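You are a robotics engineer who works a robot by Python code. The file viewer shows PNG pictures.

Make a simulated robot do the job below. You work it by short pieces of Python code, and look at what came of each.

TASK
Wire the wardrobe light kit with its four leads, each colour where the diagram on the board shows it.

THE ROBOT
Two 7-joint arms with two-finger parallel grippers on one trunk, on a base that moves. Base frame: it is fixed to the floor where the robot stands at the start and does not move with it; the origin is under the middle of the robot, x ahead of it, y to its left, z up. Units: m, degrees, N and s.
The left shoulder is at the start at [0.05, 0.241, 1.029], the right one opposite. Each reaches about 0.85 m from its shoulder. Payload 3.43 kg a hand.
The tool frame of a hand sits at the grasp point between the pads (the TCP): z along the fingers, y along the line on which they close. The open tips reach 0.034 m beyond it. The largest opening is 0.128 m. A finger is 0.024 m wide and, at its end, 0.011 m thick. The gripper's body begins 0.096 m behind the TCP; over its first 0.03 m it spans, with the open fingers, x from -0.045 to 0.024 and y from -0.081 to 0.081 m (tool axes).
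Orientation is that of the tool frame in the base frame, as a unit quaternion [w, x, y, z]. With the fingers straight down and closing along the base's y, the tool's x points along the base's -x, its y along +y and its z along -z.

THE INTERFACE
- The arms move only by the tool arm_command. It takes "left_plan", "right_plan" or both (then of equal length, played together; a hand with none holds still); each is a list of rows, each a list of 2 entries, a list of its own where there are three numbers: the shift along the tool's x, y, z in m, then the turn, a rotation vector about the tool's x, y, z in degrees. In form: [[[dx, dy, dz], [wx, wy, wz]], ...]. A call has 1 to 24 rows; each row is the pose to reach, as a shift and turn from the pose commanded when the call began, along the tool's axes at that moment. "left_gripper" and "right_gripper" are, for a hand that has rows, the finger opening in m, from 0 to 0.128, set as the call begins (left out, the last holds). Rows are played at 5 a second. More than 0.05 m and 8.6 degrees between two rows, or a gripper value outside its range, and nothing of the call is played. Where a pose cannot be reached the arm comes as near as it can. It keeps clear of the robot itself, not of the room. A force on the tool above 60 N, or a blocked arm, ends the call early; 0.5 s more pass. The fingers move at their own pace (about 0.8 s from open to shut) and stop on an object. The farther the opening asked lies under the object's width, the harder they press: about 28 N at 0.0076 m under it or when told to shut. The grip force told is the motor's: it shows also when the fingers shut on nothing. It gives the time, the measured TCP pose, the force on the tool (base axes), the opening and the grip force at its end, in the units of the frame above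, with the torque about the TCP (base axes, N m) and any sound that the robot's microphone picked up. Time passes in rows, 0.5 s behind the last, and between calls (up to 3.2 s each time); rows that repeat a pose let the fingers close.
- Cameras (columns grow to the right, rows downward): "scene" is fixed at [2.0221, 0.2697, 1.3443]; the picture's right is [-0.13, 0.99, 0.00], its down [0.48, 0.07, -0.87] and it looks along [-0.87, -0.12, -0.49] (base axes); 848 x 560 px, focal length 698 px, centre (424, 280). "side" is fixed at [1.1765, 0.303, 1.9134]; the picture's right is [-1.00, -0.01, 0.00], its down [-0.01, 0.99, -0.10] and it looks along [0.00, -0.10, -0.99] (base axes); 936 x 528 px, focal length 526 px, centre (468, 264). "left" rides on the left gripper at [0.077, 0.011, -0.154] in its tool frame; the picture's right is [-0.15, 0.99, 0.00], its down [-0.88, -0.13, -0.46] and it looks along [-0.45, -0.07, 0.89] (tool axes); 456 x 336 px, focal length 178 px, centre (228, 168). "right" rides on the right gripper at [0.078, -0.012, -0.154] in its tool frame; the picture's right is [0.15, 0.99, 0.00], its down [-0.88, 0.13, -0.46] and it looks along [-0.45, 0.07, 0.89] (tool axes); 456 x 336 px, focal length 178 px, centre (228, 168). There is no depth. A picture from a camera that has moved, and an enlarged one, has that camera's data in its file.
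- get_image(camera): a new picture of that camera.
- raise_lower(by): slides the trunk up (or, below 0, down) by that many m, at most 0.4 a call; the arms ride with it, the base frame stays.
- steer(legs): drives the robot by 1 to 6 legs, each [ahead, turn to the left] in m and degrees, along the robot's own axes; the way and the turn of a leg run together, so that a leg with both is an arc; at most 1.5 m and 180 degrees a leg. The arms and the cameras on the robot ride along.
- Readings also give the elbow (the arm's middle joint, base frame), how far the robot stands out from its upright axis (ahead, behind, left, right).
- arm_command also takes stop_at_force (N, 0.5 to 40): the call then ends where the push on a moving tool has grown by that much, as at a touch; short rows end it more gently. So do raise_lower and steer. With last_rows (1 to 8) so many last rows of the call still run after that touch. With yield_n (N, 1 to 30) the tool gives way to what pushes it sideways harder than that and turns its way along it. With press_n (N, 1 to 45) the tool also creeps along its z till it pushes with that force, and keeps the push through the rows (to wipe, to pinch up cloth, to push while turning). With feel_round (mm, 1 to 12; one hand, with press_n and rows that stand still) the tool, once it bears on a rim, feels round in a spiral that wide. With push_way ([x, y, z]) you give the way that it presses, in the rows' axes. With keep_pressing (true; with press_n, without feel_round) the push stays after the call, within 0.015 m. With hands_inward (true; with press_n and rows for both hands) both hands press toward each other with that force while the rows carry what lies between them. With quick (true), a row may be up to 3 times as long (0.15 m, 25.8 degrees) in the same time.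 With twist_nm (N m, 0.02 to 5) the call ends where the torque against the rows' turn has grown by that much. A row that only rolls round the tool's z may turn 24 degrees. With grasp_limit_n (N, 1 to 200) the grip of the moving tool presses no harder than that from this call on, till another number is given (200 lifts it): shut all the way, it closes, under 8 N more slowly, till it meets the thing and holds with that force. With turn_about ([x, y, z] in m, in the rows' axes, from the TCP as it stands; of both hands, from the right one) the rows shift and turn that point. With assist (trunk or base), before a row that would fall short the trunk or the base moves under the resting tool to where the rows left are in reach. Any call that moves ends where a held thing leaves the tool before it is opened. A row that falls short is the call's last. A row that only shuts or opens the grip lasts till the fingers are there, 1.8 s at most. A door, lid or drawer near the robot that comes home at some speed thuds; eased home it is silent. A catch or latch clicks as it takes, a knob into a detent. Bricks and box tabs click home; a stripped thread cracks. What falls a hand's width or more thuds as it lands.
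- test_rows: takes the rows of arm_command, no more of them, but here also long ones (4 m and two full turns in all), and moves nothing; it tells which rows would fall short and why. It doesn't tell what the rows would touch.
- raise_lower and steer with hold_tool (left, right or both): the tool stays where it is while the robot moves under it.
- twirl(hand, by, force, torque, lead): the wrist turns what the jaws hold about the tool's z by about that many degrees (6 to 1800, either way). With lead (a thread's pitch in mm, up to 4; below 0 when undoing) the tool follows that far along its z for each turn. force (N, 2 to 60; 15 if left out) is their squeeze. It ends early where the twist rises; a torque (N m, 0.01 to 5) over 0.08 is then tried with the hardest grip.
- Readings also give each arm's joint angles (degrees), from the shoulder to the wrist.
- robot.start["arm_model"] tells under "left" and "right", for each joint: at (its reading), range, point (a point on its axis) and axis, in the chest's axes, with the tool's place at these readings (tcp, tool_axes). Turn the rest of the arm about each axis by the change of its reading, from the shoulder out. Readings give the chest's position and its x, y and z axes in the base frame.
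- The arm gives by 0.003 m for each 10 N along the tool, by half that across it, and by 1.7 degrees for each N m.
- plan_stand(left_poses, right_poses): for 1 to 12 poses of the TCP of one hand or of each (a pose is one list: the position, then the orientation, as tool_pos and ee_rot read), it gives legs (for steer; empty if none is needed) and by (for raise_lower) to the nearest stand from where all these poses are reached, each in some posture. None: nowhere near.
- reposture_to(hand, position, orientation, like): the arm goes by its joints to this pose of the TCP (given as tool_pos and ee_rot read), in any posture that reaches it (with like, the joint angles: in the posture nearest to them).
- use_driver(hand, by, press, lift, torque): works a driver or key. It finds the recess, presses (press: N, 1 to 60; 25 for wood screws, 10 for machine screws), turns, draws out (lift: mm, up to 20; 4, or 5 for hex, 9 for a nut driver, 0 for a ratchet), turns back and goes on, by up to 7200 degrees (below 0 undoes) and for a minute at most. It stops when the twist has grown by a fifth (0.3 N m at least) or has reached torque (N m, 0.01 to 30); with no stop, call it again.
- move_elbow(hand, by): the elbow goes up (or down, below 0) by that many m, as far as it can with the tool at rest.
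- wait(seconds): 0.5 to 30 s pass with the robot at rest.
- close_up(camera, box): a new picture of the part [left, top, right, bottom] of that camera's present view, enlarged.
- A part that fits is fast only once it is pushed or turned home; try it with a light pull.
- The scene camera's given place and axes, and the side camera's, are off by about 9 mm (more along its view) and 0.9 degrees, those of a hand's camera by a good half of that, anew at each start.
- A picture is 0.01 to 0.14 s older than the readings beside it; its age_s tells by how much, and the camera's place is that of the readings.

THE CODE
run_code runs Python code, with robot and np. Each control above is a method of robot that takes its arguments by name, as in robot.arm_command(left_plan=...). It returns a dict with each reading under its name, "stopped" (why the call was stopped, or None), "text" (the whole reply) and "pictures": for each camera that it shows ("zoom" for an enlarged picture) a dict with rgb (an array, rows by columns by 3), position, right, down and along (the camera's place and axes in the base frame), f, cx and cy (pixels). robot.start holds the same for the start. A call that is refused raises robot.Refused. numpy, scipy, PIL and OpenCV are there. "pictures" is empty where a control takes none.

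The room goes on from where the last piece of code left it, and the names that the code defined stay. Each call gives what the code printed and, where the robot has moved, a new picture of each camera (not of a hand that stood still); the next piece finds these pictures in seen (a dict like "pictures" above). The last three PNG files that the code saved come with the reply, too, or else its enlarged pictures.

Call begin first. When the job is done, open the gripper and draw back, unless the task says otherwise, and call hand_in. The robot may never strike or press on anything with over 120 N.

Request:
begin()

```text
The code runs in /workdir/runs/start0.
t: 0.0
left_tool_pos: [0.4869, 0.2311, 1.0178]
left_ee_rot: [0.0, -0.001, 1.0, -0.001]
left_contact_force: [-0.2, -0.6, -0.2]
left_torque: [0.05, -0.03, -0.02]
left_grip_width: 0.1277
left_finger_force: 0.1
left_joint angles: [112.5, 38.1, -82.3, 80.6, -74.9, 113.7, -133.0]
left_elbow: [0.2861, 0.4169, 1.1301]
right_tool_pos: [0.3402, -0.1516, 0.9811]
right_ee_rot: [0.0, 0.0, 1.0, 0.001]
right_contact_force: [-0.4, 0.1, 0.4]
right_torque: [-0.01, 0.03, 0.01]
right_grip_width: 0.128
right_finger_force: 0.0
right_joint angles: [99.8, 37.8, -63.0, 115.9, -66.7, 115.2, -94.7]
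right_elbow: [0.3016, -0.4186, 1.0811]
trunk travel left (down, up): [-0.2, 0.201]
robot x, y, heading: [0.0007, -0.0034, 0.2]
stands out: [0.534, 0.28, 0.483, 0.486]
chest position: [0.0009, 0.0003, 1.0293]
chest axes: [[1.0, 0.0, 0.0], [0.0, 1.0, 0.0], [0.0, 0.0, 1.0]]
at 0 s; pictures: scene, right, left, side
```

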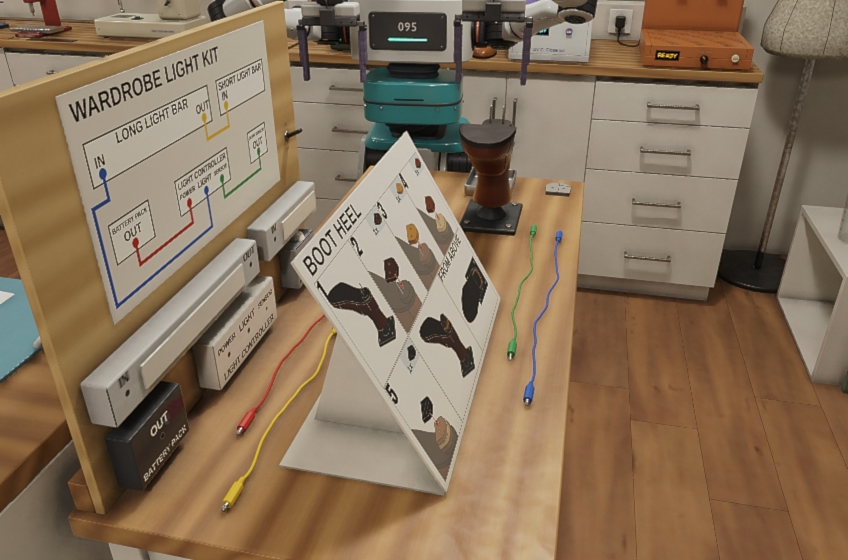

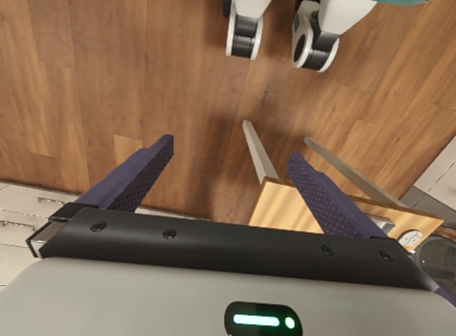

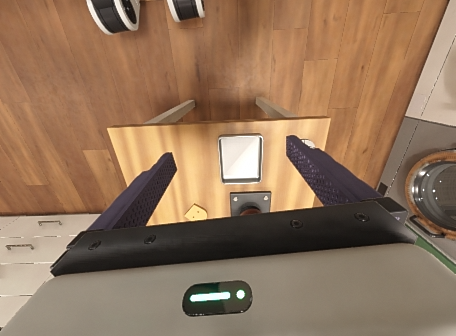

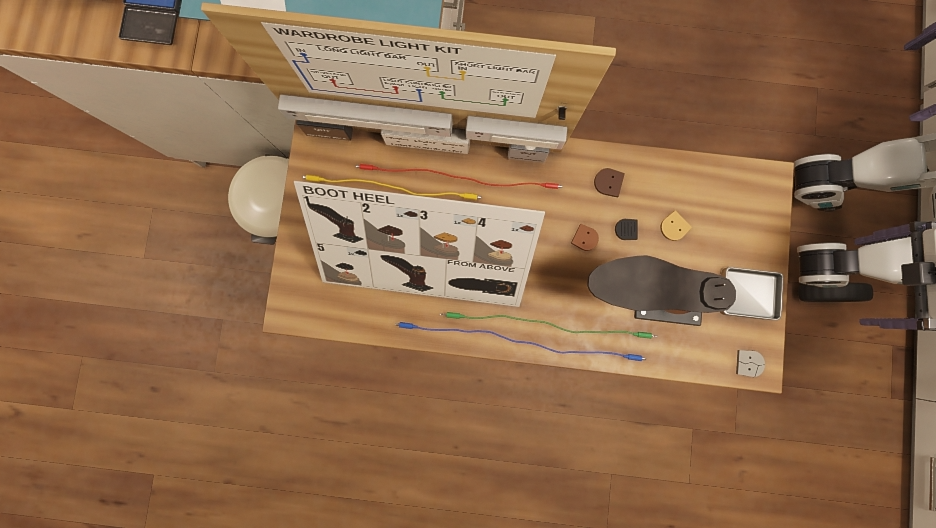

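```python
import json
print({k:(v if k not in('pictures','text') else None) for k,v in robot.start.items()})
r=robot.close_up(camera='scene',box=[40,0,340,330])
r=robot.close_up(camera='scene',box=[60,160,360,540])
r=robot.close_up(camera='side',box=[250,10,620,220])
```

```text
{'stopped': None, 'text': None, 't': 0.0, 'left_tool_pos': [0.4869, 0.2311, 1.0178], 'left_ee_rot': [0.0, -0.001, 1.0, -0.001], 'left_contact_force': [-0.2, -0.6, -0.2], 'left_torque': [0.05, -0.03, -0.02], 'left_grip_width': 0.1277, 'left_finger_force': 0.1, 'left_joint angles': [112.5, 38.1, -82.3, 80.6, -74.9, 113.7, -133.0], 'left_elbow': [0.2861, 0.4169, 1.1301], 'right_tool_pos': [0.3402, -0.1516, 0.9811], 'right_ee_rot': [0.0, 0.0, 1.0, 0.001], 'right_contact_force': [-0.4, 0.1, 0.4], 'right_torque': [-0.01, 0.03, 0.01], 'right_grip_width': 0.128, 'right_finger_force': 0.0, 'right_joint angles': [99.8, 37.8, -63.0, 115.9, -66.7, 115.2, -94.7], 'right_elbow': [0.3016, -0.4186, 1.0811], 'trunk travel left (down, up)': [-0.2, 0.201], 'robot x, y, heading': [0.0007, -0.0034, 0.2], 'stands out': [0.534, 0.28, 0.483, 0.486], 'chest position': [0.0009, 0.0003, 1.0293], 'chest axes': [[1.0, 0.0, 0.0], [0.0, 1.0, 0.0], [0.0, 0.0, 1.0]], 'pictures': None, 'arm_model': {'left': {'at': [112.46, 38.11, -82.31, 80.56, -74.9, 113.65, -133.05], 'range': [[-66.0, 170.0], [-23.0, 147.0], [-147.0, 147.0], [2.0, 144.0], [-164.0, 164.0], [-115.0, 115.0], [-172.0, 172.0]], 'point': [[0.05, 0.1767, 0.0], [0.05, 0.2411, 0.0], [0.1176, 0.2985, 0.028], [0.2857, 0.4169, 0.1003], [0.3585, 0.3675, 0.1436], [0.4863, 0.2313, 0.2256], [0.4863, 0.2312, 0.1706]], 'axis': [[0.0, -1.0, 0.0], [-0.382, 0.0, 0.9242], [-0.7271, -0.6172, -0.3006], [0.4549, -0.1052, -0.8843], [-0.6265, 0.6679, -0.4017], [0.7295, 0.6839, -0.0008],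 [0.0001, 0.001, 1.0]], 'slides': [False, False, False, False, False, False, False], 'tcp': [0.4863, 0.231, -0.0104], 'tool_axes': [[-1.0, -0.0018, 0.0001], [-0.0018, 1.0, -0.001], [-0.0001, -0.001, -1.0]]}, 'right': {'at': [99.83, 37.81, -63.0, 115.94, -66.71, 115.16, -94.72], 'range': [[-66.0, 170.0], [-23.0, 147.0], [-147.0, 147.0], [2.0, 144.0], [-164.0, 164.0], [-115.0, 115.0], [-172.0, 172.0]], 'point': [[0.05, -0.1768, 0.0], [0.05, -0.2412, 0.0], [0.1224, -0.2982, 0.0125], [0.3005, -0.4171, 0.0526], [0.3256, -0.3355, 0.1008], [0.3407, -0.1517, 0.1879], [0.3407, -0.1515, 0.1329]], 'axis': [[0.0, -1.0, 0.0], [0.1708, 0.0, -0.9853], [0.7784, -0.6131, 0.1349], [-0.4264, -0.3587, 0.8304], [0.0739, 0.9011, 0.4272], [-0.9966, 0.0819, -0.0003], [0.0005, 0.0022, -1.0]], 'slides': [False, False, False, False, False, False, False], 'tcp': [0.3408, -0.1512, -0.0481], 'tool_axes': [[-1.0, -0.0004, -0.0005], [-0.0004, 1.0, 0.0022], [0.0005, 0.0022, -1.0]]}}}
at 0 s; pictures: 002_zoom.png, 003_zoom.png, 004_zoom.png
```

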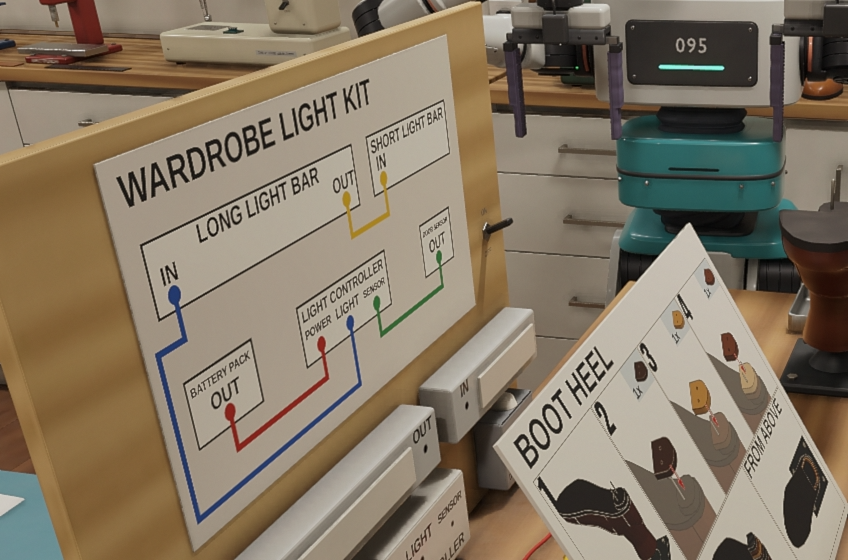

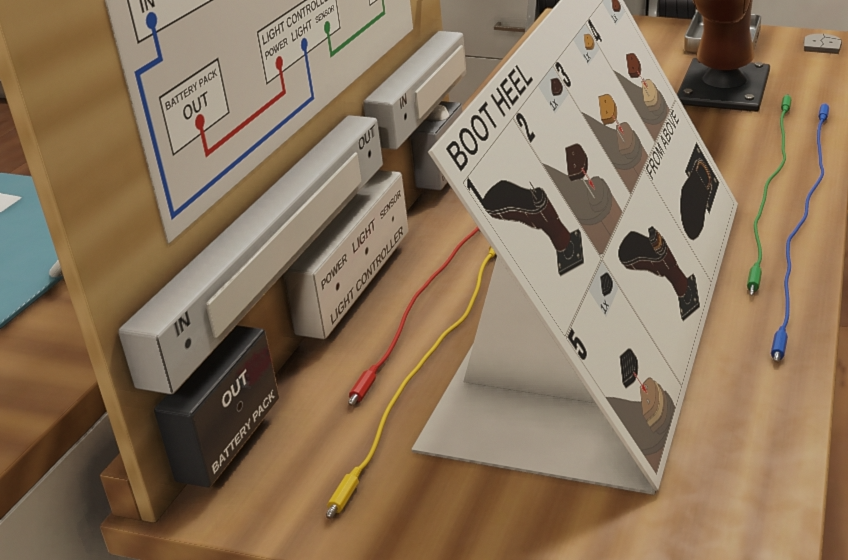

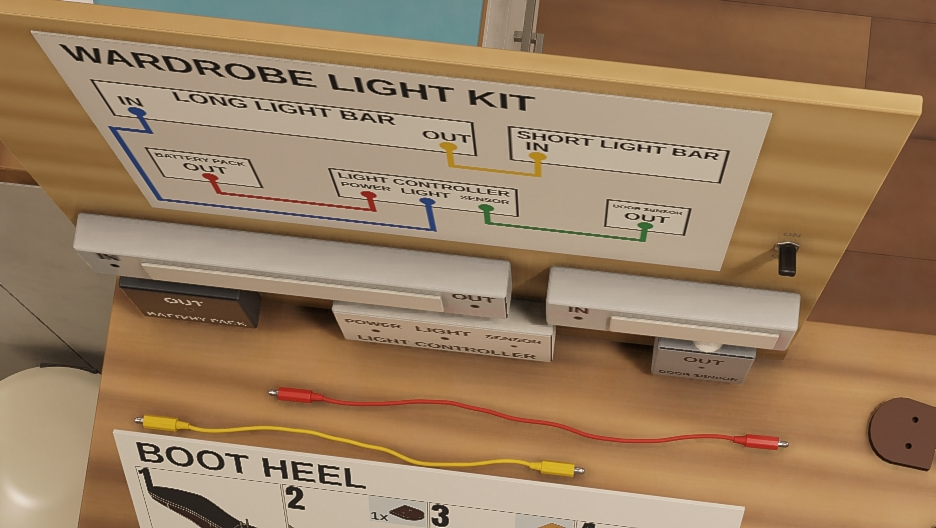

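```python
import numpy as np, cv2
from PIL import Image
from scipy.spatial.transform import Rotation as R
np.set_printoptions(precision=4,suppress=True,linewidth=150)
P0=robot.start['pictures']
for k,p in P0.items():
    print(k,{a:(np.array(b) if a!='rgb' else b.shape) for a,b in p.items()})
def ray(p,u,v):
    d=np.array(p['along'])+np.array(p['right'])*(u-p['cx'])/p['f']+np.array(p['down'])*(v-p['cy'])/p['f']
    return np.array(p['position'],float),d/np.linalg.norm(d)
def proj(p,X):
    d=np.array(X)-np.array(p['position'])
    z=d@np.array(p['along'])
    return np.array([p['cx']+p['f']*(d@np.array(p['right']))/z,p['cy']+p['f']*(d@np.array(p['down']))/z])
def tri(*obs):
    A=np.zeros((3,3));b=np.zeros(3)
    rs=[ray(*o) for o in obs]
    for o,d in rs:
        M=np.eye(3)-np.outer(d,d);A+=M;b+=M@o
    X=np.linalg.solve(A,b)
    err=[np.linalg.norm(np.cross(X-o,d)) for o,d in rs]
    return X,np.array(err)
def onz(p,u,v,z):
    o,d=ray(p,u,v);return o+d*(z-o[2])/d[2]
sc,sd=P0['scene'],P0['side']
pts={'blue near tip':((527,404),(397,324)),'blue far':((559,231),(646,358)),'green near':((511,359),(441,314)),'green far':((534,225),(657,336)),
'red near':((238,435),(356,165)),'yellow near':((224,512),(303,178)),
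'card top near':((292,268),(295,181)),'card top far':((408,131),(545,211)),'card bot near':((445,493),(322,281)),'card bot far':((502,298),(521,306)),
'table far left corner':((583,182),(781,392)),'board top far':((281,2),(616,48)),
'long IN':((127,391),(295,115)),'long OUT':((251,265),(438,131)),'short IN':((277,241),(479,136)),'batt':((162,435),(325,132)),'power':((227,354),(398,142)),'light':((247,330),(426,144)),'sensor':((262,304),(453,147))}
for k,(a,b) in pts.items():
    print(k,*tri((sc,*a),(sd,*b)))
```

```text
scene {'position': array([2.0221, 0.2697, 1.3443]), 'right': array([-0.1345,  0.9909,  0.    ]), 'down': array([ 0.4814,  0.0653, -0.874 ]), 'along': array([-0.8661, -0.1176, -0.4858]), 'f': array(698.5), 'cx': array(424.), 'cy': array(280.), 'age_s': array(0.022), 'rgb': (560, 848, 3)}
right {'position': array([ 0.264 , -0.1623,  1.1361]), 'right': array([-0.148 ,  0.989 ,  0.0015]), 'down': array([0.8803, 0.1311, 0.4561]), 'along': array([ 0.4508,  0.0688, -0.89  ]), 'f': array(177.6), 'cx': array(228.), 'cy': array(168.), 'age_s': array(0.033), 'rgb': (336, 456, 3)}
left {'position': array([0.4079, 0.2423, 1.1718]), 'right': array([ 0.1435,  0.9897, -0.0027]), 'down': array([ 0.8817, -0.1266,  0.4545]), 'along': array([ 0.4495, -0.0675, -0.8907]), 'f': array(177.6), 'cx': array(228.), 'cy': array(168.), 'age_s': array(0.017), 'rgb': (336, 456, 3)}
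side {'position': array([1.1765, 0.303 , 1.9134]), 'right': array([-1.    , -0.0078,  0.    ]), 'down': array([-0.0078,  0.9948, -0.1017]), 'along': array([ 0.0008, -0.1017, -0.9948]), 'f': array(526.3), 'cx': array(468.), 'cy': array(264.), 'age_s': array(0.024), 'rgb': (528, 936, 3)}
blue near tip [1.3271 0.3109 0.7877] [0.0064 0.0064]
blue far [0.7983 0.3731 0.7836] [0.0117 0.0117]
green near [1.2339 0.2888 0.7879] [0.0066 0.0066]
green far [0.773  0.3266 0.7815] [0.0119 0.0119]
red near [ 1.4259 -0.0311  0.7839] [0.0016 0.0016]
yellow near [ 1.5412 -0.0014  0.7851] [0.0023 0.0023]
card top near [1.4723 0.0729 1.0391] [0.0014 0.0014]
card top far [1.0487 0.1187 1.0419] [0.0045 0.0045]
card bot near [1.4895 0.2234 0.7901] [0.0037 0.0037]
card bot far [1.0631 0.2704 0.783 ] [0.0065 0.0065]
table far left corner [0.5119 0.4393 0.7765] [0.0148 0.0148]
board top far [ 0.97   -0.0817  1.2025] [0.0025 0.0025]
long IN [ 1.5197 -0.0916  0.9155] [0.0012 0.0012]
long OUT [ 1.2391 -0.0655  0.9098] [0.0032 0.0032]
short IN [ 1.1582 -0.0568  0.907 ] [0.003 0.003]
batt [ 1.4842 -0.0892  0.8283] [0.0013 0.0013]
power [ 1.3294 -0.0727  0.8278] [0.0052 0.0052]
light [ 1.2698 -0.0689  0.8261] [0.0048 0.0048]
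sensor [ 1.2126 -0.0638  0.8325] [0.0078 0.0078]
at 0 s; pictures: none, as the robot has not moved
```

```python
r=robot.close_up(camera='scene',box=[200,290,480,530])
r=robot.close_up(camera='side',box=[260,140,580,340])
r=robot.close_up(camera='scene',box=[200,400,300,530])
```

```text
at 0 s; pictures: 005_zoom.png, 006_zoom.png, 007_zoom.png
```

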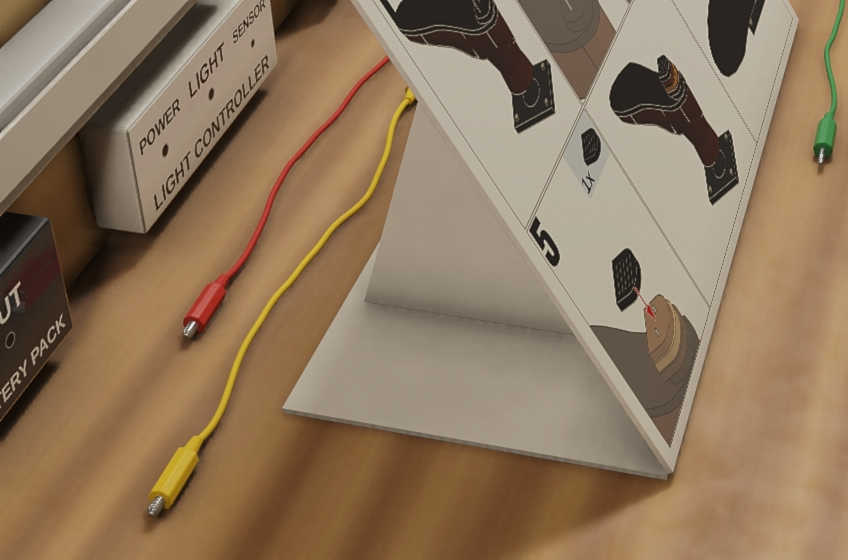

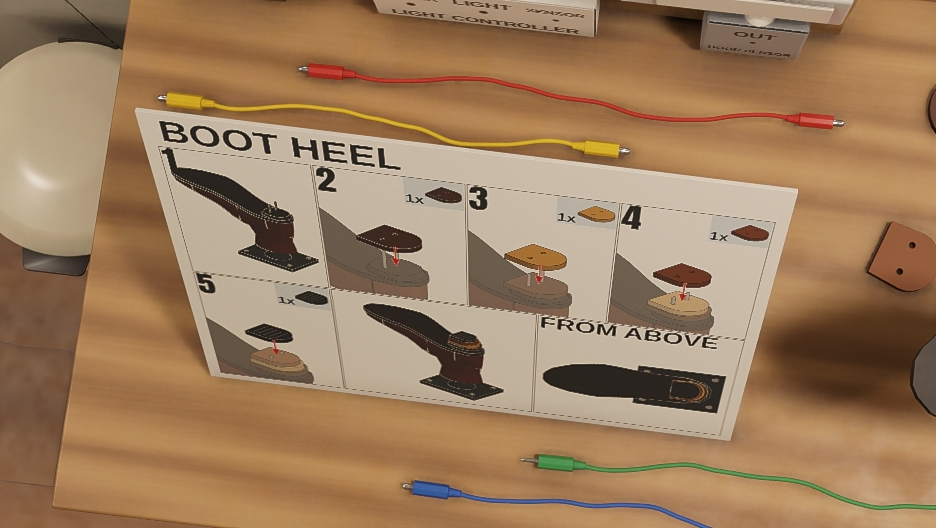

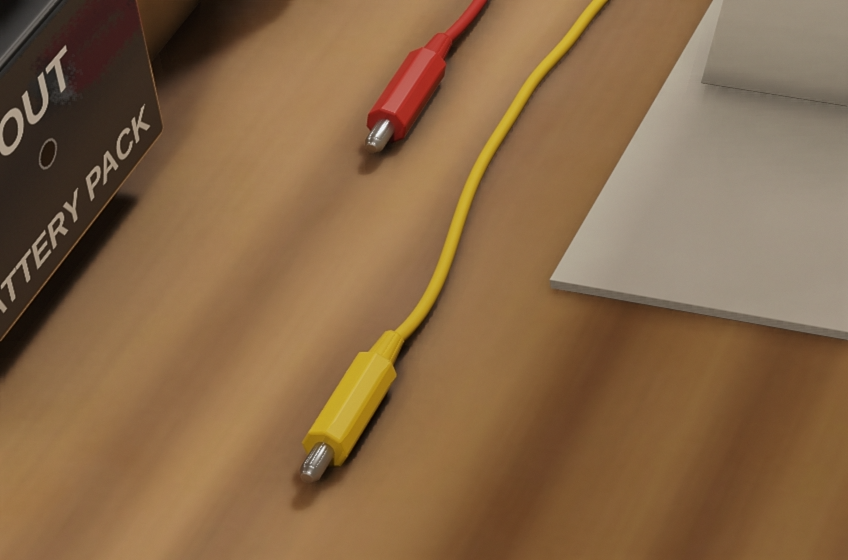

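```python
S=dict(robot.start)
LOG=[]
def upd(r):
    global S
    for k,v in r.items():
        if k not in('pictures',): S[k]=v
    return r
def q2R(q): return R.from_quat([q[1],q[2],q[3],q[0]]).as_matrix()
def R2q(M):
    q=R.from_matrix(M).as_quat();return [float(q[3]),float(q[0]),float(q[1]),float(q[2])]
def pose(h): return np.array(S[h+'_tool_pos'],float),q2R(S[h+'_ee_rot'])
def rot(ax,deg):
    ax=np.array(ax,float);return R.from_rotvec(ax/np.linalg.norm(ax)*np.radians(deg)).as_matrix()
def show(h):
    p,M=pose(h)
    print(h,'t',S['t'],'p',p,'x',M[:,0],'z',M[:,2],'F',S[h+'_contact_force'],'w',S[h+'_grip_width'],'gf',S[h+'_finger_force'],'stop',S['stopped'])
    print('   q',S[h+'_joint angles'],'elbow',S[h+'_elbow'])
def interp(p0,M0,p1,M1,step,ang):
    rv=R.from_matrix(M0.T@M1).as_rotvec()
    n=int(max(1,np.ceil(np.linalg.norm(p1-p0)/step),np.ceil(np.degrees(np.linalg.norm(rv))/ang)))
    return [(p0+(p1-p0)*i/n,M0@R.from_rotvec(rv*i/n).as_matrix()) for i in range(1,n+1)]
def rows_of(p0,M0,ps):
    return [[[float(a) for a in M0.T@(p-p0)],[float(a) for a in np.degrees(R.from_matrix(M0.T@M).as_rotvec())]] for p,M in ps]
def path(h,wps,step=0.03,ang=6):
    p,M=pose(h);ps=[]
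    for (p1,M1) in wps:
        p1=p if p1 is None else np.array(p1,float);M1=M if M1 is None else M1
        ps+=interp(p,M,p1,M1,step,ang);p,M=p1,M1
    return ps
def play(h,ps,grip=None,hold=0,**kw):
    ps=list(ps)+[ps[-1]]*hold
    while ps:
        ch,ps=ps[:24],ps[24:]
        p0,M0=pose(h)
        a={h+'_plan':rows_of(p0,M0,ch)}
        if grip is not None:a[h+'_gripper']=float(grip)
        r=upd(robot.arm_command(**a,**kw))
        if r['stopped']:
            print('STOPPED:',r['stopped']);break
    return r
def goto(h,p=None,M=None,step=0.03,ang=6,**kw):
    return play(h,path(h,[(p,M)],step,ang),**kw)
def test(h,wps,step=0.05,ang=8):
    ps=path(h,wps,step,ang)
    if len(ps)>24: ps=[ps[int(round(i))] for i in np.linspace(0,len(ps)-1,24)]
    p0,M0=pose(h)
    r=robot.test_rows(**{h+'_plan':rows_of(p0,M0,ps)});print(r['text']);return r
AM=robot.start['arm_model']
def fk_chest(h,q):
    m=AM[h];Tm=np.eye(3);tt=np.zeros(3);pts=[];axs=[];Ts=[]
    for i in range(7):
        pt=np.array(m['point'][i]);ax=np.array(m['axis'][i])
        pts.append(Tm@pt+tt);axs.append(Tm@ax)
        Ri=rot(ax,q[i]-m['at'][i])
        tt=Tm@(pt-Ri@pt)+tt;Tm=Tm@Ri
        Ts.append(Tm.copy())
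    return np.array(pts),np.array(axs),Tm@np.array(m['tcp'])+tt,Tm@np.array(m['tool_axes']).T
r=upd(robot.raise_lower(by=0.19));print(r['text'])
```

```text
t: 3.0
left_tool_pos: [0.4858, 0.2315, 1.2089]
left_ee_rot: [0.0, -0.001, 1.0, -0.001]
left_contact_force: [-0.1, -1.0, 0.5]
left_torque: [0.02, 0.0, 0.04]
left_grip_width: 0.1277
left_finger_force: 0.0
left_joint angles: [112.6, 38.1, -82.4, 80.5, -74.8, 113.7, -133.1]
left_elbow: [0.2853, 0.4183, 1.3156]
right_tool_pos: [0.3403, -0.1508, 1.1705]
right_ee_rot: [0.0, 0.0, 1.0, 0.001]
right_contact_force: [0.5, -0.3, -0.2]
right_torque: [0.02, 0.02, -0.03]
right_grip_width: 0.128
right_finger_force: 0.1
right_joint angles: [100.0, 37.8, -63.1, 115.8, -66.6, 115.2, -94.8]
right_elbow: [0.3001, -0.4182, 1.2716]
trunk travel left (down, up): [-0.39, 0.011]
robot x, y, heading: [0.0007, -0.0034, 0.2]
stands out: [0.535, 0.28, 0.483, 0.486]
chest position: [-0.0009, 0.0003, 1.2174]
chest axes: [[1.0, 0.0, -0.0001], [0.0, 1.0, 0.0], [0.0001, 0.0, 1.0]]
at 3 s; pictures: scene, right, left, side
```

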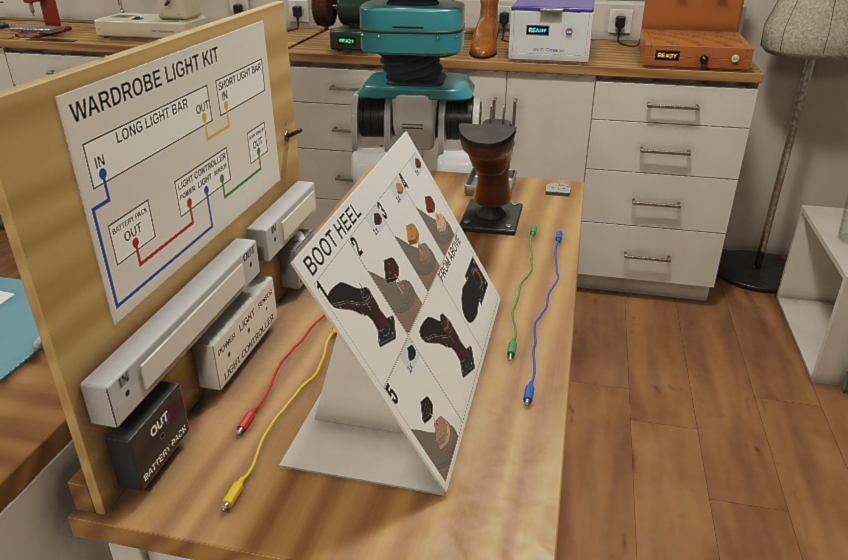

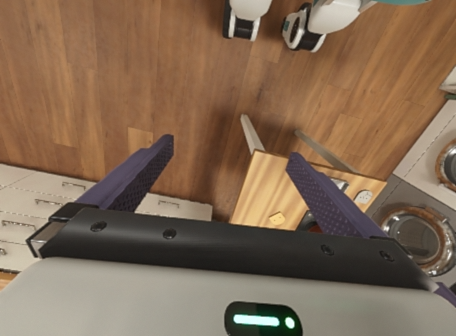

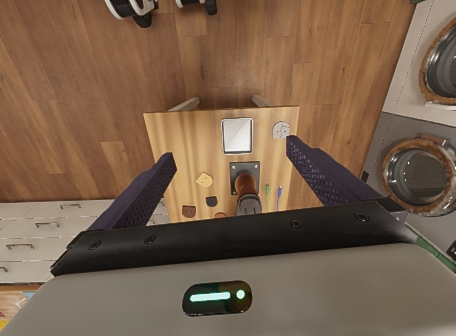

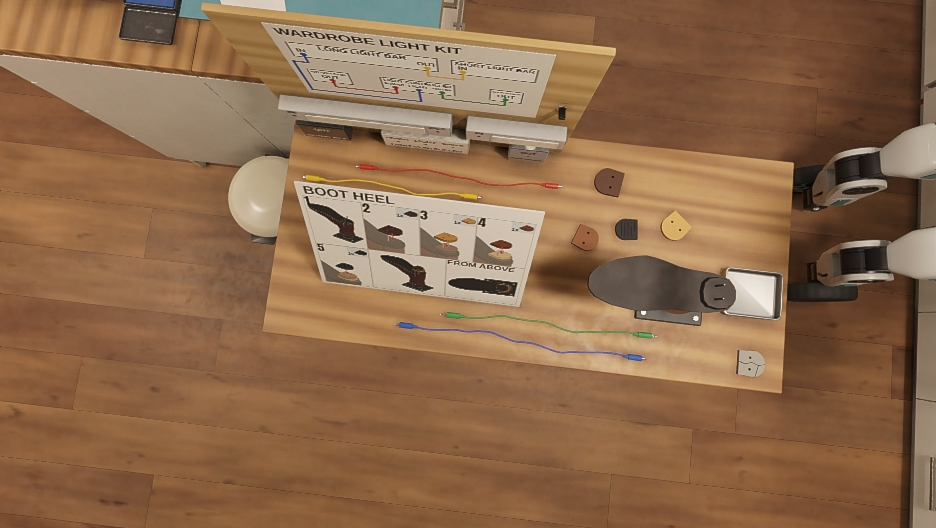

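```python
p,M=pose('left')
M1=rot([0,0,1],25)@rot([0,1,0],-60)@M
test('left',[(p+[0.08,0.05,0.12],M1)])
r=goto('left',p+[0.08,0.05,0.12],M1);show('left')
r=robot.close_up(camera='left',box=[0,0,456,240])
```

```text
every row is in reach
left t 5.6 p [0.5672 0.2803 1.3278] x [-0.4513 -0.211  -0.8671] z [ 0.7851  0.3679 -0.4982] F [0.1, 0.3, 0.1] w 0.1277 gf 0.0 stop None
   q [129.2, 44.4, -96.0, 104.8, -117.6, 94.9, -102.6] elbow [0.2329, 0.4437, 1.3655]
at 6 s; pictures: scene, left, side, 012_zoom.png
```

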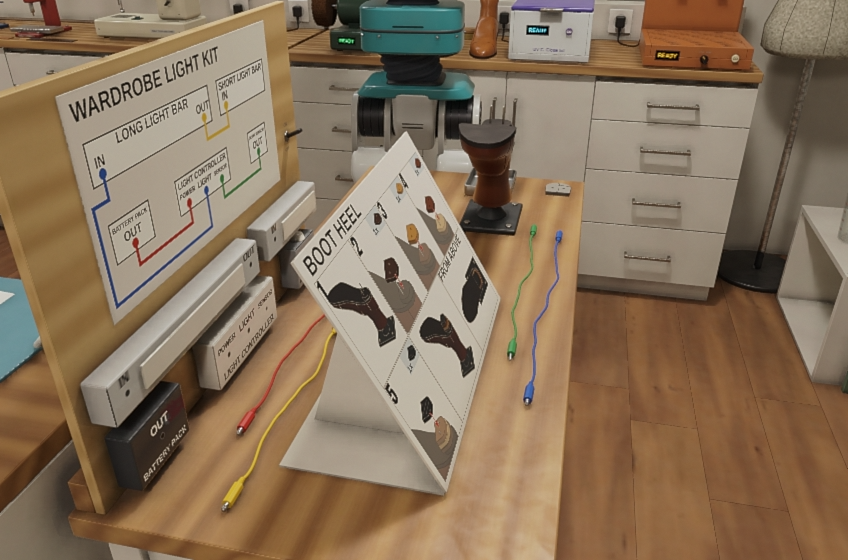

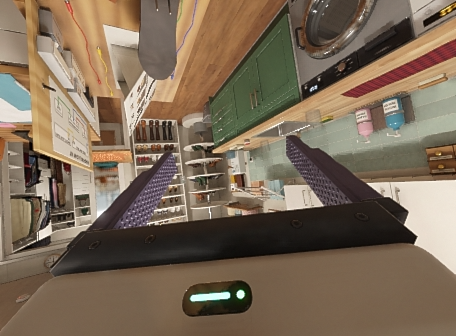

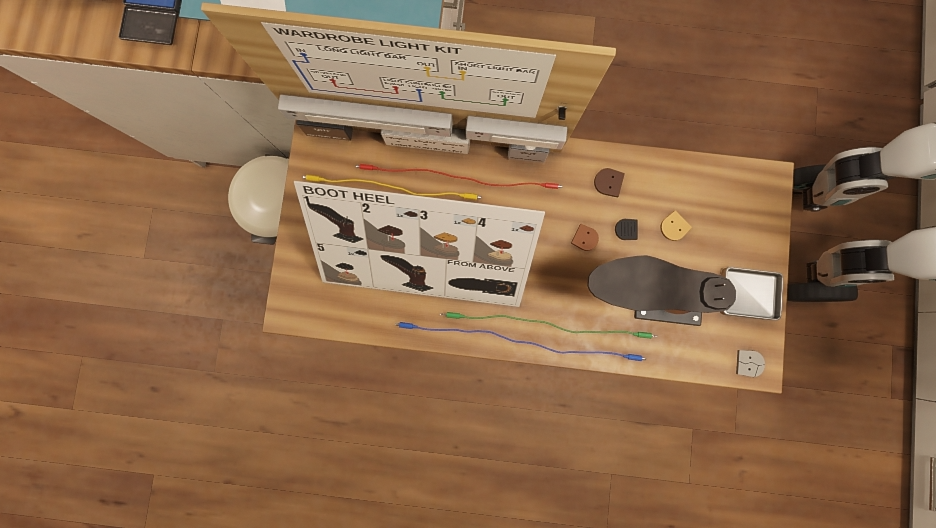

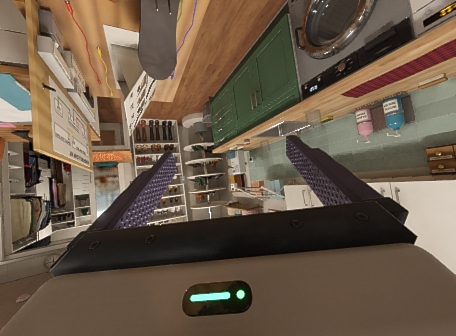

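```python
L=seen['left']
for uv in [(211,96),(250,48),(284,4)]: print('floor',onz(L,*uv,0))
for uv in [(214,146),(300,108),(440,30)]: print('counter',onz(L,*uv,0.9))
for uv in [(263,331),(781,392),(794,163),(295,120)]: print('table',onz(sd,*uv,0.775))
for uv in [(583,182),(556,558),(70,518)]: print('table sc',onz(sc,*uv,0.775))
print('boot',tri((sc,488,125),(sd,717,293)))
print(robot.plan_stand(right_poses=[[[1.27,-0.04,0.83],R2q(rot([0,0,1],-96)@q2R([0,0,1,0]))]])['text'])
```

```text
floor [3.0669 1.1222 0.    ]
floor [1.9661 1.2514 0.    ]
floor [1.4622 1.2963 0.    ]
counter [2.651  0.9359 0.9   ]
counter [1.391  1.2265 0.9   ]
counter [0.6893 1.2274 0.9   ]
table [1.6163 0.3346 0.775 ]
table [0.5112 0.4544 0.775 ]
table [ 0.4562 -0.0442  0.775 ]
table [ 1.5669 -0.1341  0.775 ]
table sc [0.5106 0.4246 0.775 ]
table sc [1.5441 0.335  0.775 ]
table sc [ 1.5616 -0.1644  0.775 ]
boot (array([0.7262, 0.2351, 0.9599]), array([0.0197, 0.0197]))
Traceback (most recent call last):
  File "code6", line 8, in <module>
    print(robot.plan_stand(right_poses=[[[1.27,-0.04,0.83],R2q(rot([0,0,1],-96)@q2R([0,0,1,0]))]])['text'])
          ~~~~~~~~~~~~~~~~^^^^^^^^^^^^^^^^^^^^^^^^^^^^^^^^^^^^^^^^^^^^^^^^^^^^^^^^^^^^^^^^^^^^^^^^
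Refused: a pose must be a list of 7 entries
at 6 s; pictures: none, as the robot has not moved
```

```python
MD=q2R([0,0,1,0])
r=goto('left',[0.36,0.18,1.19],MD);show('left')
r=upd(robot.steer(legs=[[0,76],[0.83,0]]));print(r['text'])
```

```text
left t 8.2 p [0.3587 0.1802 1.1917] x [-1.     0.008 -0.   ] z [-0.    -0.006 -1.   ] F [0.1, 0.5, -0.1] w 0.1277 gf 0.0 stop None
   q [121.0, 45.2, -86.2, 111.2, -59.4, 104.9, -109.5] elbow [0.2492, 0.4433, 1.3389]
t: 15.9
left_tool_pos: [0.1166, 1.1985, 1.1916]
left_ee_rot: [0.001, -0.615, 0.788, -0.002]
left_contact_force: [0.3, 0.1, 0.1]
left_torque: [0.0, -0.03, 0.0]
left_grip_width: 0.1277
left_finger_force: 0.0
left_joint angles: [120.9, 45.2, -86.2, 111.2, -59.3, 104.9, -108.9]
left_elbow: [-0.1713, 1.1588, 1.3386]
right_tool_pos: [0.433, 1.1007, 1.1698]
right_ee_rot: [0.0, -0.616, 0.788, 0.001]
right_contact_force: [-0.3, -0.2, -0.8]
right_torque: [0.02, -0.02, 0.0]
right_grip_width: 0.128
right_finger_force: 0.0
right_joint angles: [100.0, 37.8, -63.0, 115.8, -66.6, 115.2, -94.8]
right_elbow: [0.6781, 0.9981, 1.2694]
trunk travel left (down, up): [-0.389, 0.012]
robot x, y, heading: [0.2035, 0.8102, 75.7]
stands out: [0.403, 0.28, 0.507, 0.486]
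chest position: [0.203, 0.8073, 1.218]
chest axes: [[0.2446, 0.9696, 0.0008], [-0.9696, 0.2446, 0.0], [-0.0002, -0.0008, 1.0]]
at 16 s; pictures: scene, right, left, side
```

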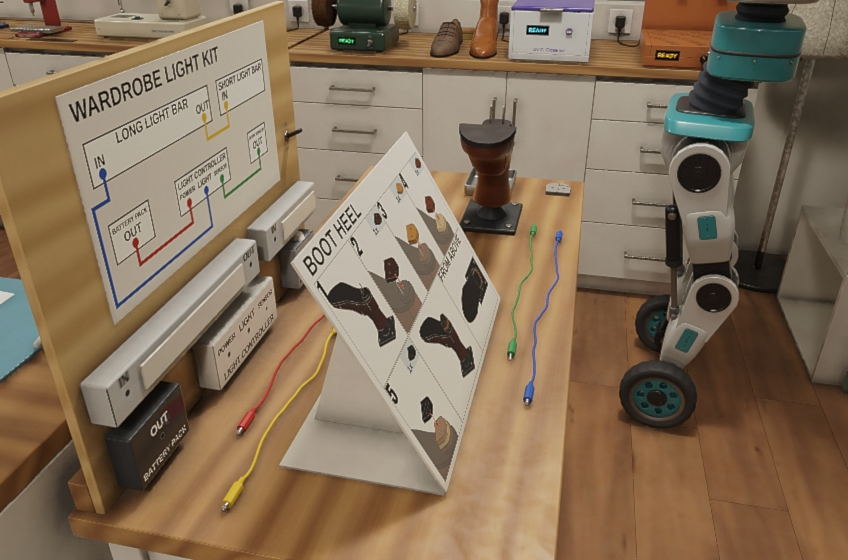

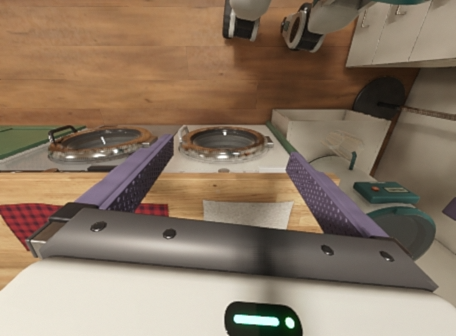

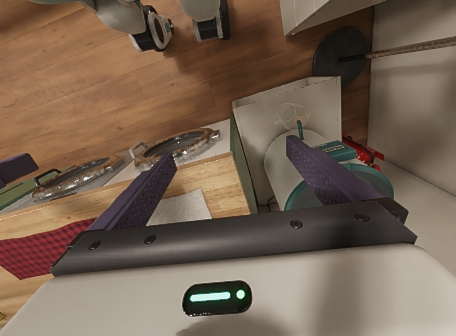

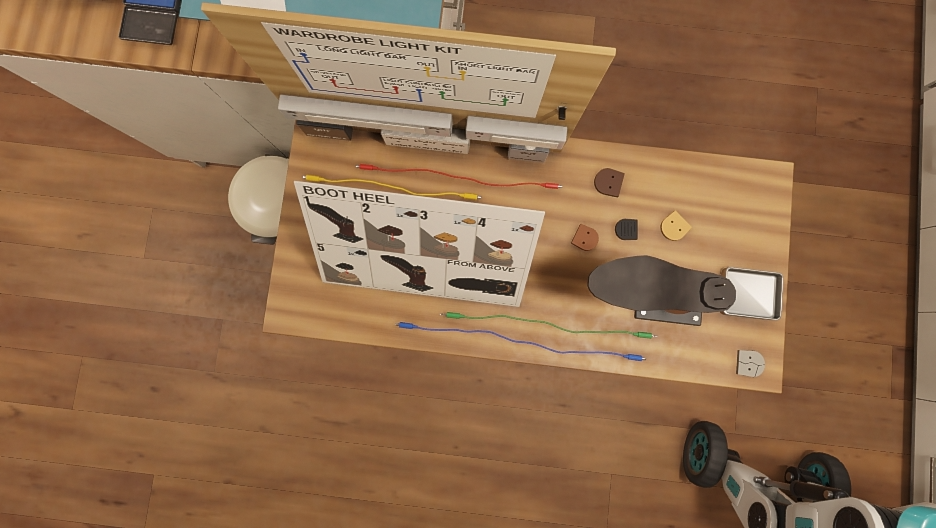

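```python
r=upd(robot.steer(legs=[[0,-81.4],[1.1,0]]));print(S['robot x, y, heading'],S['stopped'])
r=upd(robot.steer(legs=[[0,-95.7-S['robot x, y, heading'][2]]]));print(r['text'])
```

```text
[1.2909, 0.6871, -6.8] None
t: 29.1
left_tool_pos: [1.4304, 0.3121, 1.1906]
left_ee_rot: [-0.002, 0.745, 0.668, -0.002]
left_contact_force: [-0.2, 0.7, 0.5]
left_torque: [-0.01, -0.01, -0.01]
left_grip_width: 0.1277
left_finger_force: 0.1
left_joint angles: [120.8, 45.2, -86.1, 111.2, -59.4, 104.9, -108.9]
left_elbow: [1.7088, 0.3906, 1.3358]
right_tool_pos: [1.1032, 0.3658, 1.1713]
right_ee_rot: [0.0, 0.745, 0.667, 0.0]
right_contact_force: [0.1, -0.1, -1.2]
right_torque: [-0.01, -0.01, 0.02]
right_grip_width: 0.128
right_finger_force: 0.1
right_joint angles: [99.9, 37.9, -63.0, 115.8, -66.7, 115.2, -94.8]
right_elbow: [0.8451, 0.4359, 1.2715]
trunk travel left (down, up): [-0.389, 0.012]
robot x, y, heading: [1.2899, 0.6894, -96.5]
stands out: [0.404, 0.28, 0.508, 0.486]
chest position: [1.2913, 0.6885, 1.2172]
chest axes: [[-0.1106, -0.9939, 0.0], [0.9939, -0.1106, -0.0002], [0.0002, 0.0, 1.0]]
at 29 s; pictures: scene, right, left, side
```

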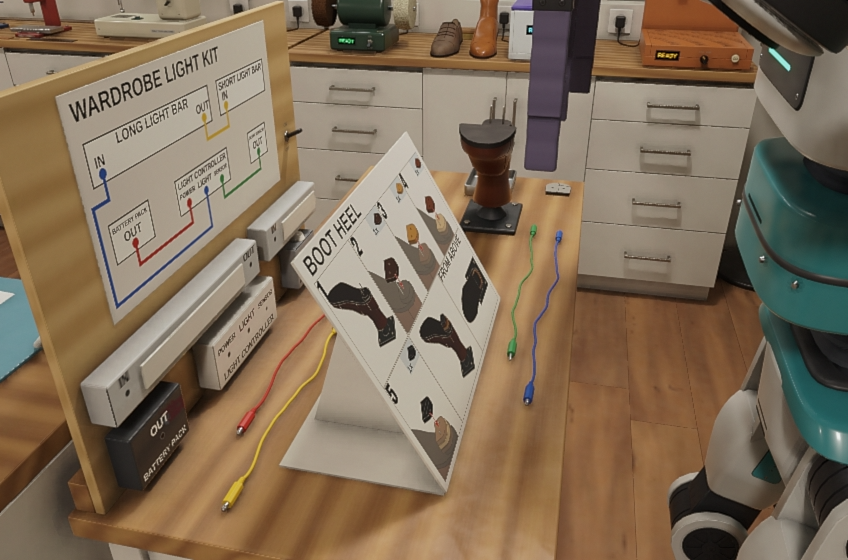

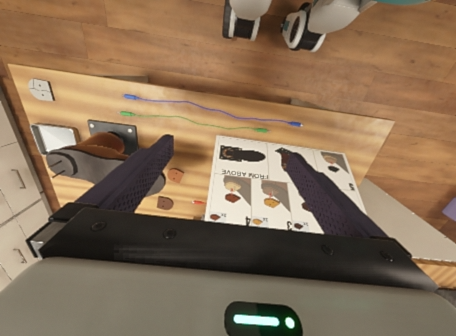

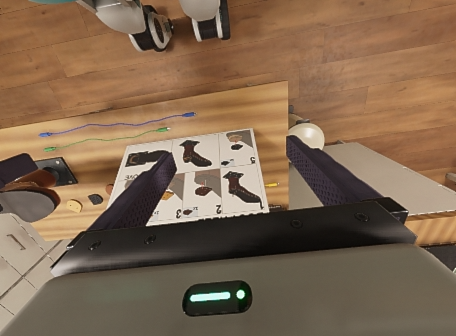

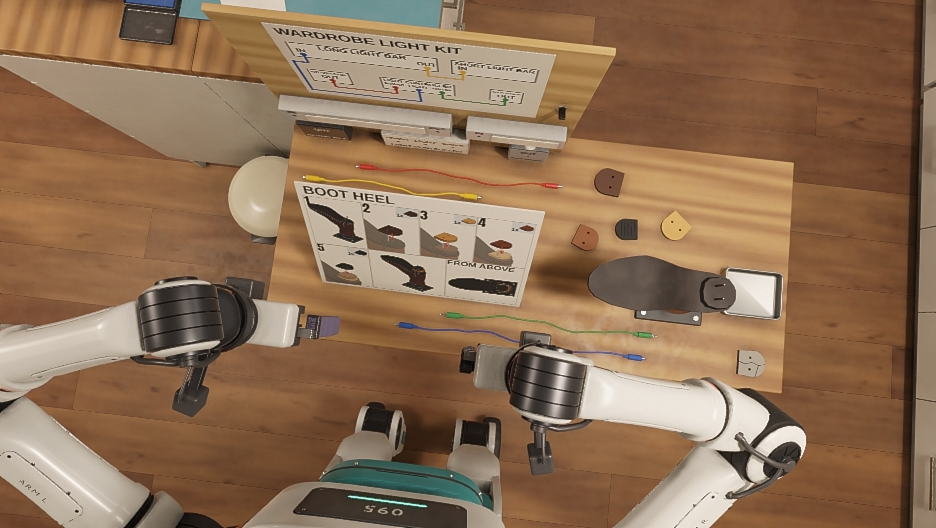

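```python
PHI=-6.0
def yawM(a): return rot([0,0,1],a)@MD   # a = heading the hand "faces" (camera behind)
r=goto('left',[1.40,0.33,0.93],yawM(-90),grip=0.0,hold=2);show('left')
CAL=[]
def snap(cam,box=None):
    r=robot.close_up(camera=cam,box=[float(b) for b in box]) if box is not None else robot.get_image(camera=cam)
    return r['pictures']['zoom' if box is not None else cam]
def zoomat(cam,X,w,base=None):
    b=base or snap(cam)
    u,v=proj(b,X);H,W=b['rgb'].shape[:2];h=w*H/W
    u=min(max(u,w/2),W-w/2);v=min(max(v,h/2),H-h/2)
    return snap(cam,[u-w/2,v-h/2,u+w/2,v+h/2])
p,M=pose('left')
z=zoomat('scene',p+[0,0,0.14],620,sc)
print({k:v for k,v in z.items() if k!='rgb'})
```

```text
left t 31.5 p [1.4008 0.3292 0.9294] x [ 0.0028  1.     -0.0014] z [-0.0014 -0.0014 -1.    ] F [0.8, -0.8, -0.2] w 0.0 gf 22.0 stop None
   q [93.9, 42.9, -105.4, 125.8, -95.1, 78.0, -90.6] elbow [1.6931, 0.3494, 1.23]
{'position': array([2.0221, 0.2697, 1.3443]), 'right': array([-0.1345,  0.9909,  0.    ]), 'down': array([ 0.4814,  0.0653, -0.874 ]), 'along': array([-0.8661, -0.1176, -0.4858]), 'f': 955.3, 'cx': 268.2, 'cy': 359.0, 'age_s': 0.035}
at 31 s; pictures: scene, left, side, 021_zoom.png
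```

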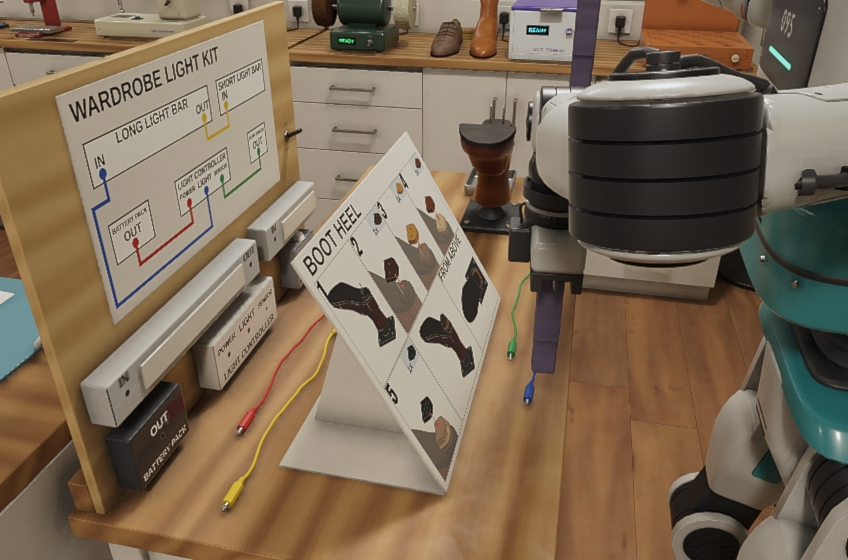

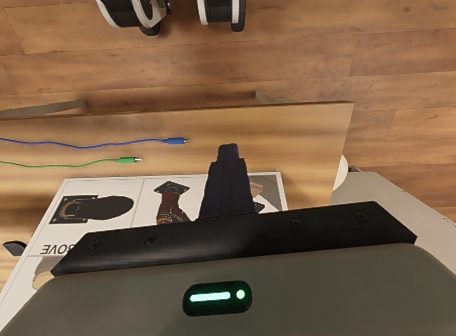

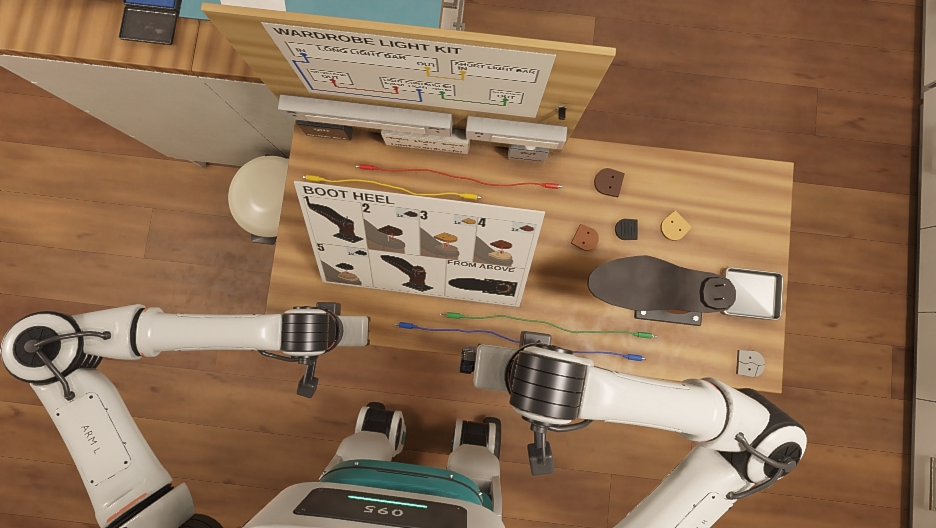

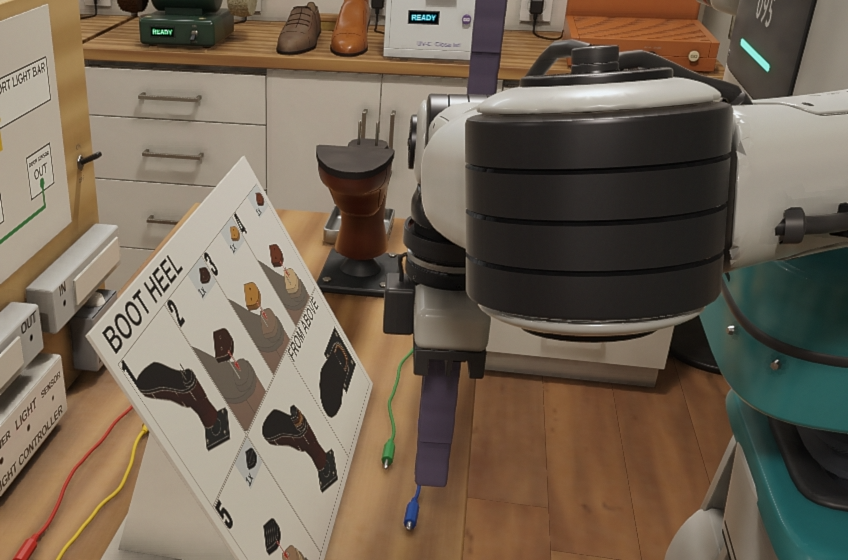

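```python
def hires(cam,box=None,k=3):
    b=snap(cam);H,W=b['rgb'].shape[:2]
    if box is None: box=[0,0,W,H]
    tw,th=W/k,H/k
    nx=int(np.ceil((box[2]-box[0])/tw-1e-6));ny=int(np.ceil((box[3]-box[1])/th-1e-6))
    x0=min(box[0],W-nx*tw);y0=min(box[1],H-ny*th)
    img=np.zeros((ny*H,nx*W,3),np.uint8)
    for j in range(ny):
        for i in range(nx):
            z=snap(cam,[x0+i*tw,y0+j*th,x0+(i+1)*tw,y0+(j+1)*th])
            if i==0 and j==0: out={a:z[a] for a in z if a!='rgb'}
            img[j*H:(j+1)*H,i*W:(i+1)*W]=z['rgb']
    out['rgb']=img;out['cam']=cam
    if cam in('left','right'): out['tool']=pose(cam)
    return out
NS=[0]
def save(img,name=None):
    NS[0]+=1
    if isinstance(img,dict): img=img['rgb']
    fn=f'v{NS[0]:03d}_{name or ""}.png';Image.fromarray(img).save(fn);print('saved',fn,img.shape);return fn
z=snap('side',[520,85,600,165]);save(z,'toggle')
z=snap('scene',[255,100,335,165]);save(z,'toggle2')
h=hires('left',[0,0,456,224],3);save(h,'l');print({k:v for k,v in h.items() if k!='rgb'})
```

```text
saved v001_toggle.png (528, 936, 3)
saved v002_toggle2.png (560, 848, 3)
saved v003_l.png (672, 1368, 3)
{'position': array([1.4115, 0.404 , 1.0828]), 'right': array([ 0.9893, -0.1461, -0.0008]), 'down': array([-0.1298, -0.8809,  0.4553]), 'along': array([-0.0673, -0.4503, -0.8903]), 'f': 532.8, 'cx': 684.0, 'cy': 504.0, 'age_s': 0.03, 'cam': 'left', 'tool': (array([1.4008, 0.3292, 0.9294]), array([[ 0.0028,  1.    , -0.0014],
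       [ 1.    , -0.0028, -0.0014],
       [-0.0014, -0.0014, -1.    ]]))}
at 31 s; pictures: v001_toggle.png, v002_toggle2.png, v003_l.png
```

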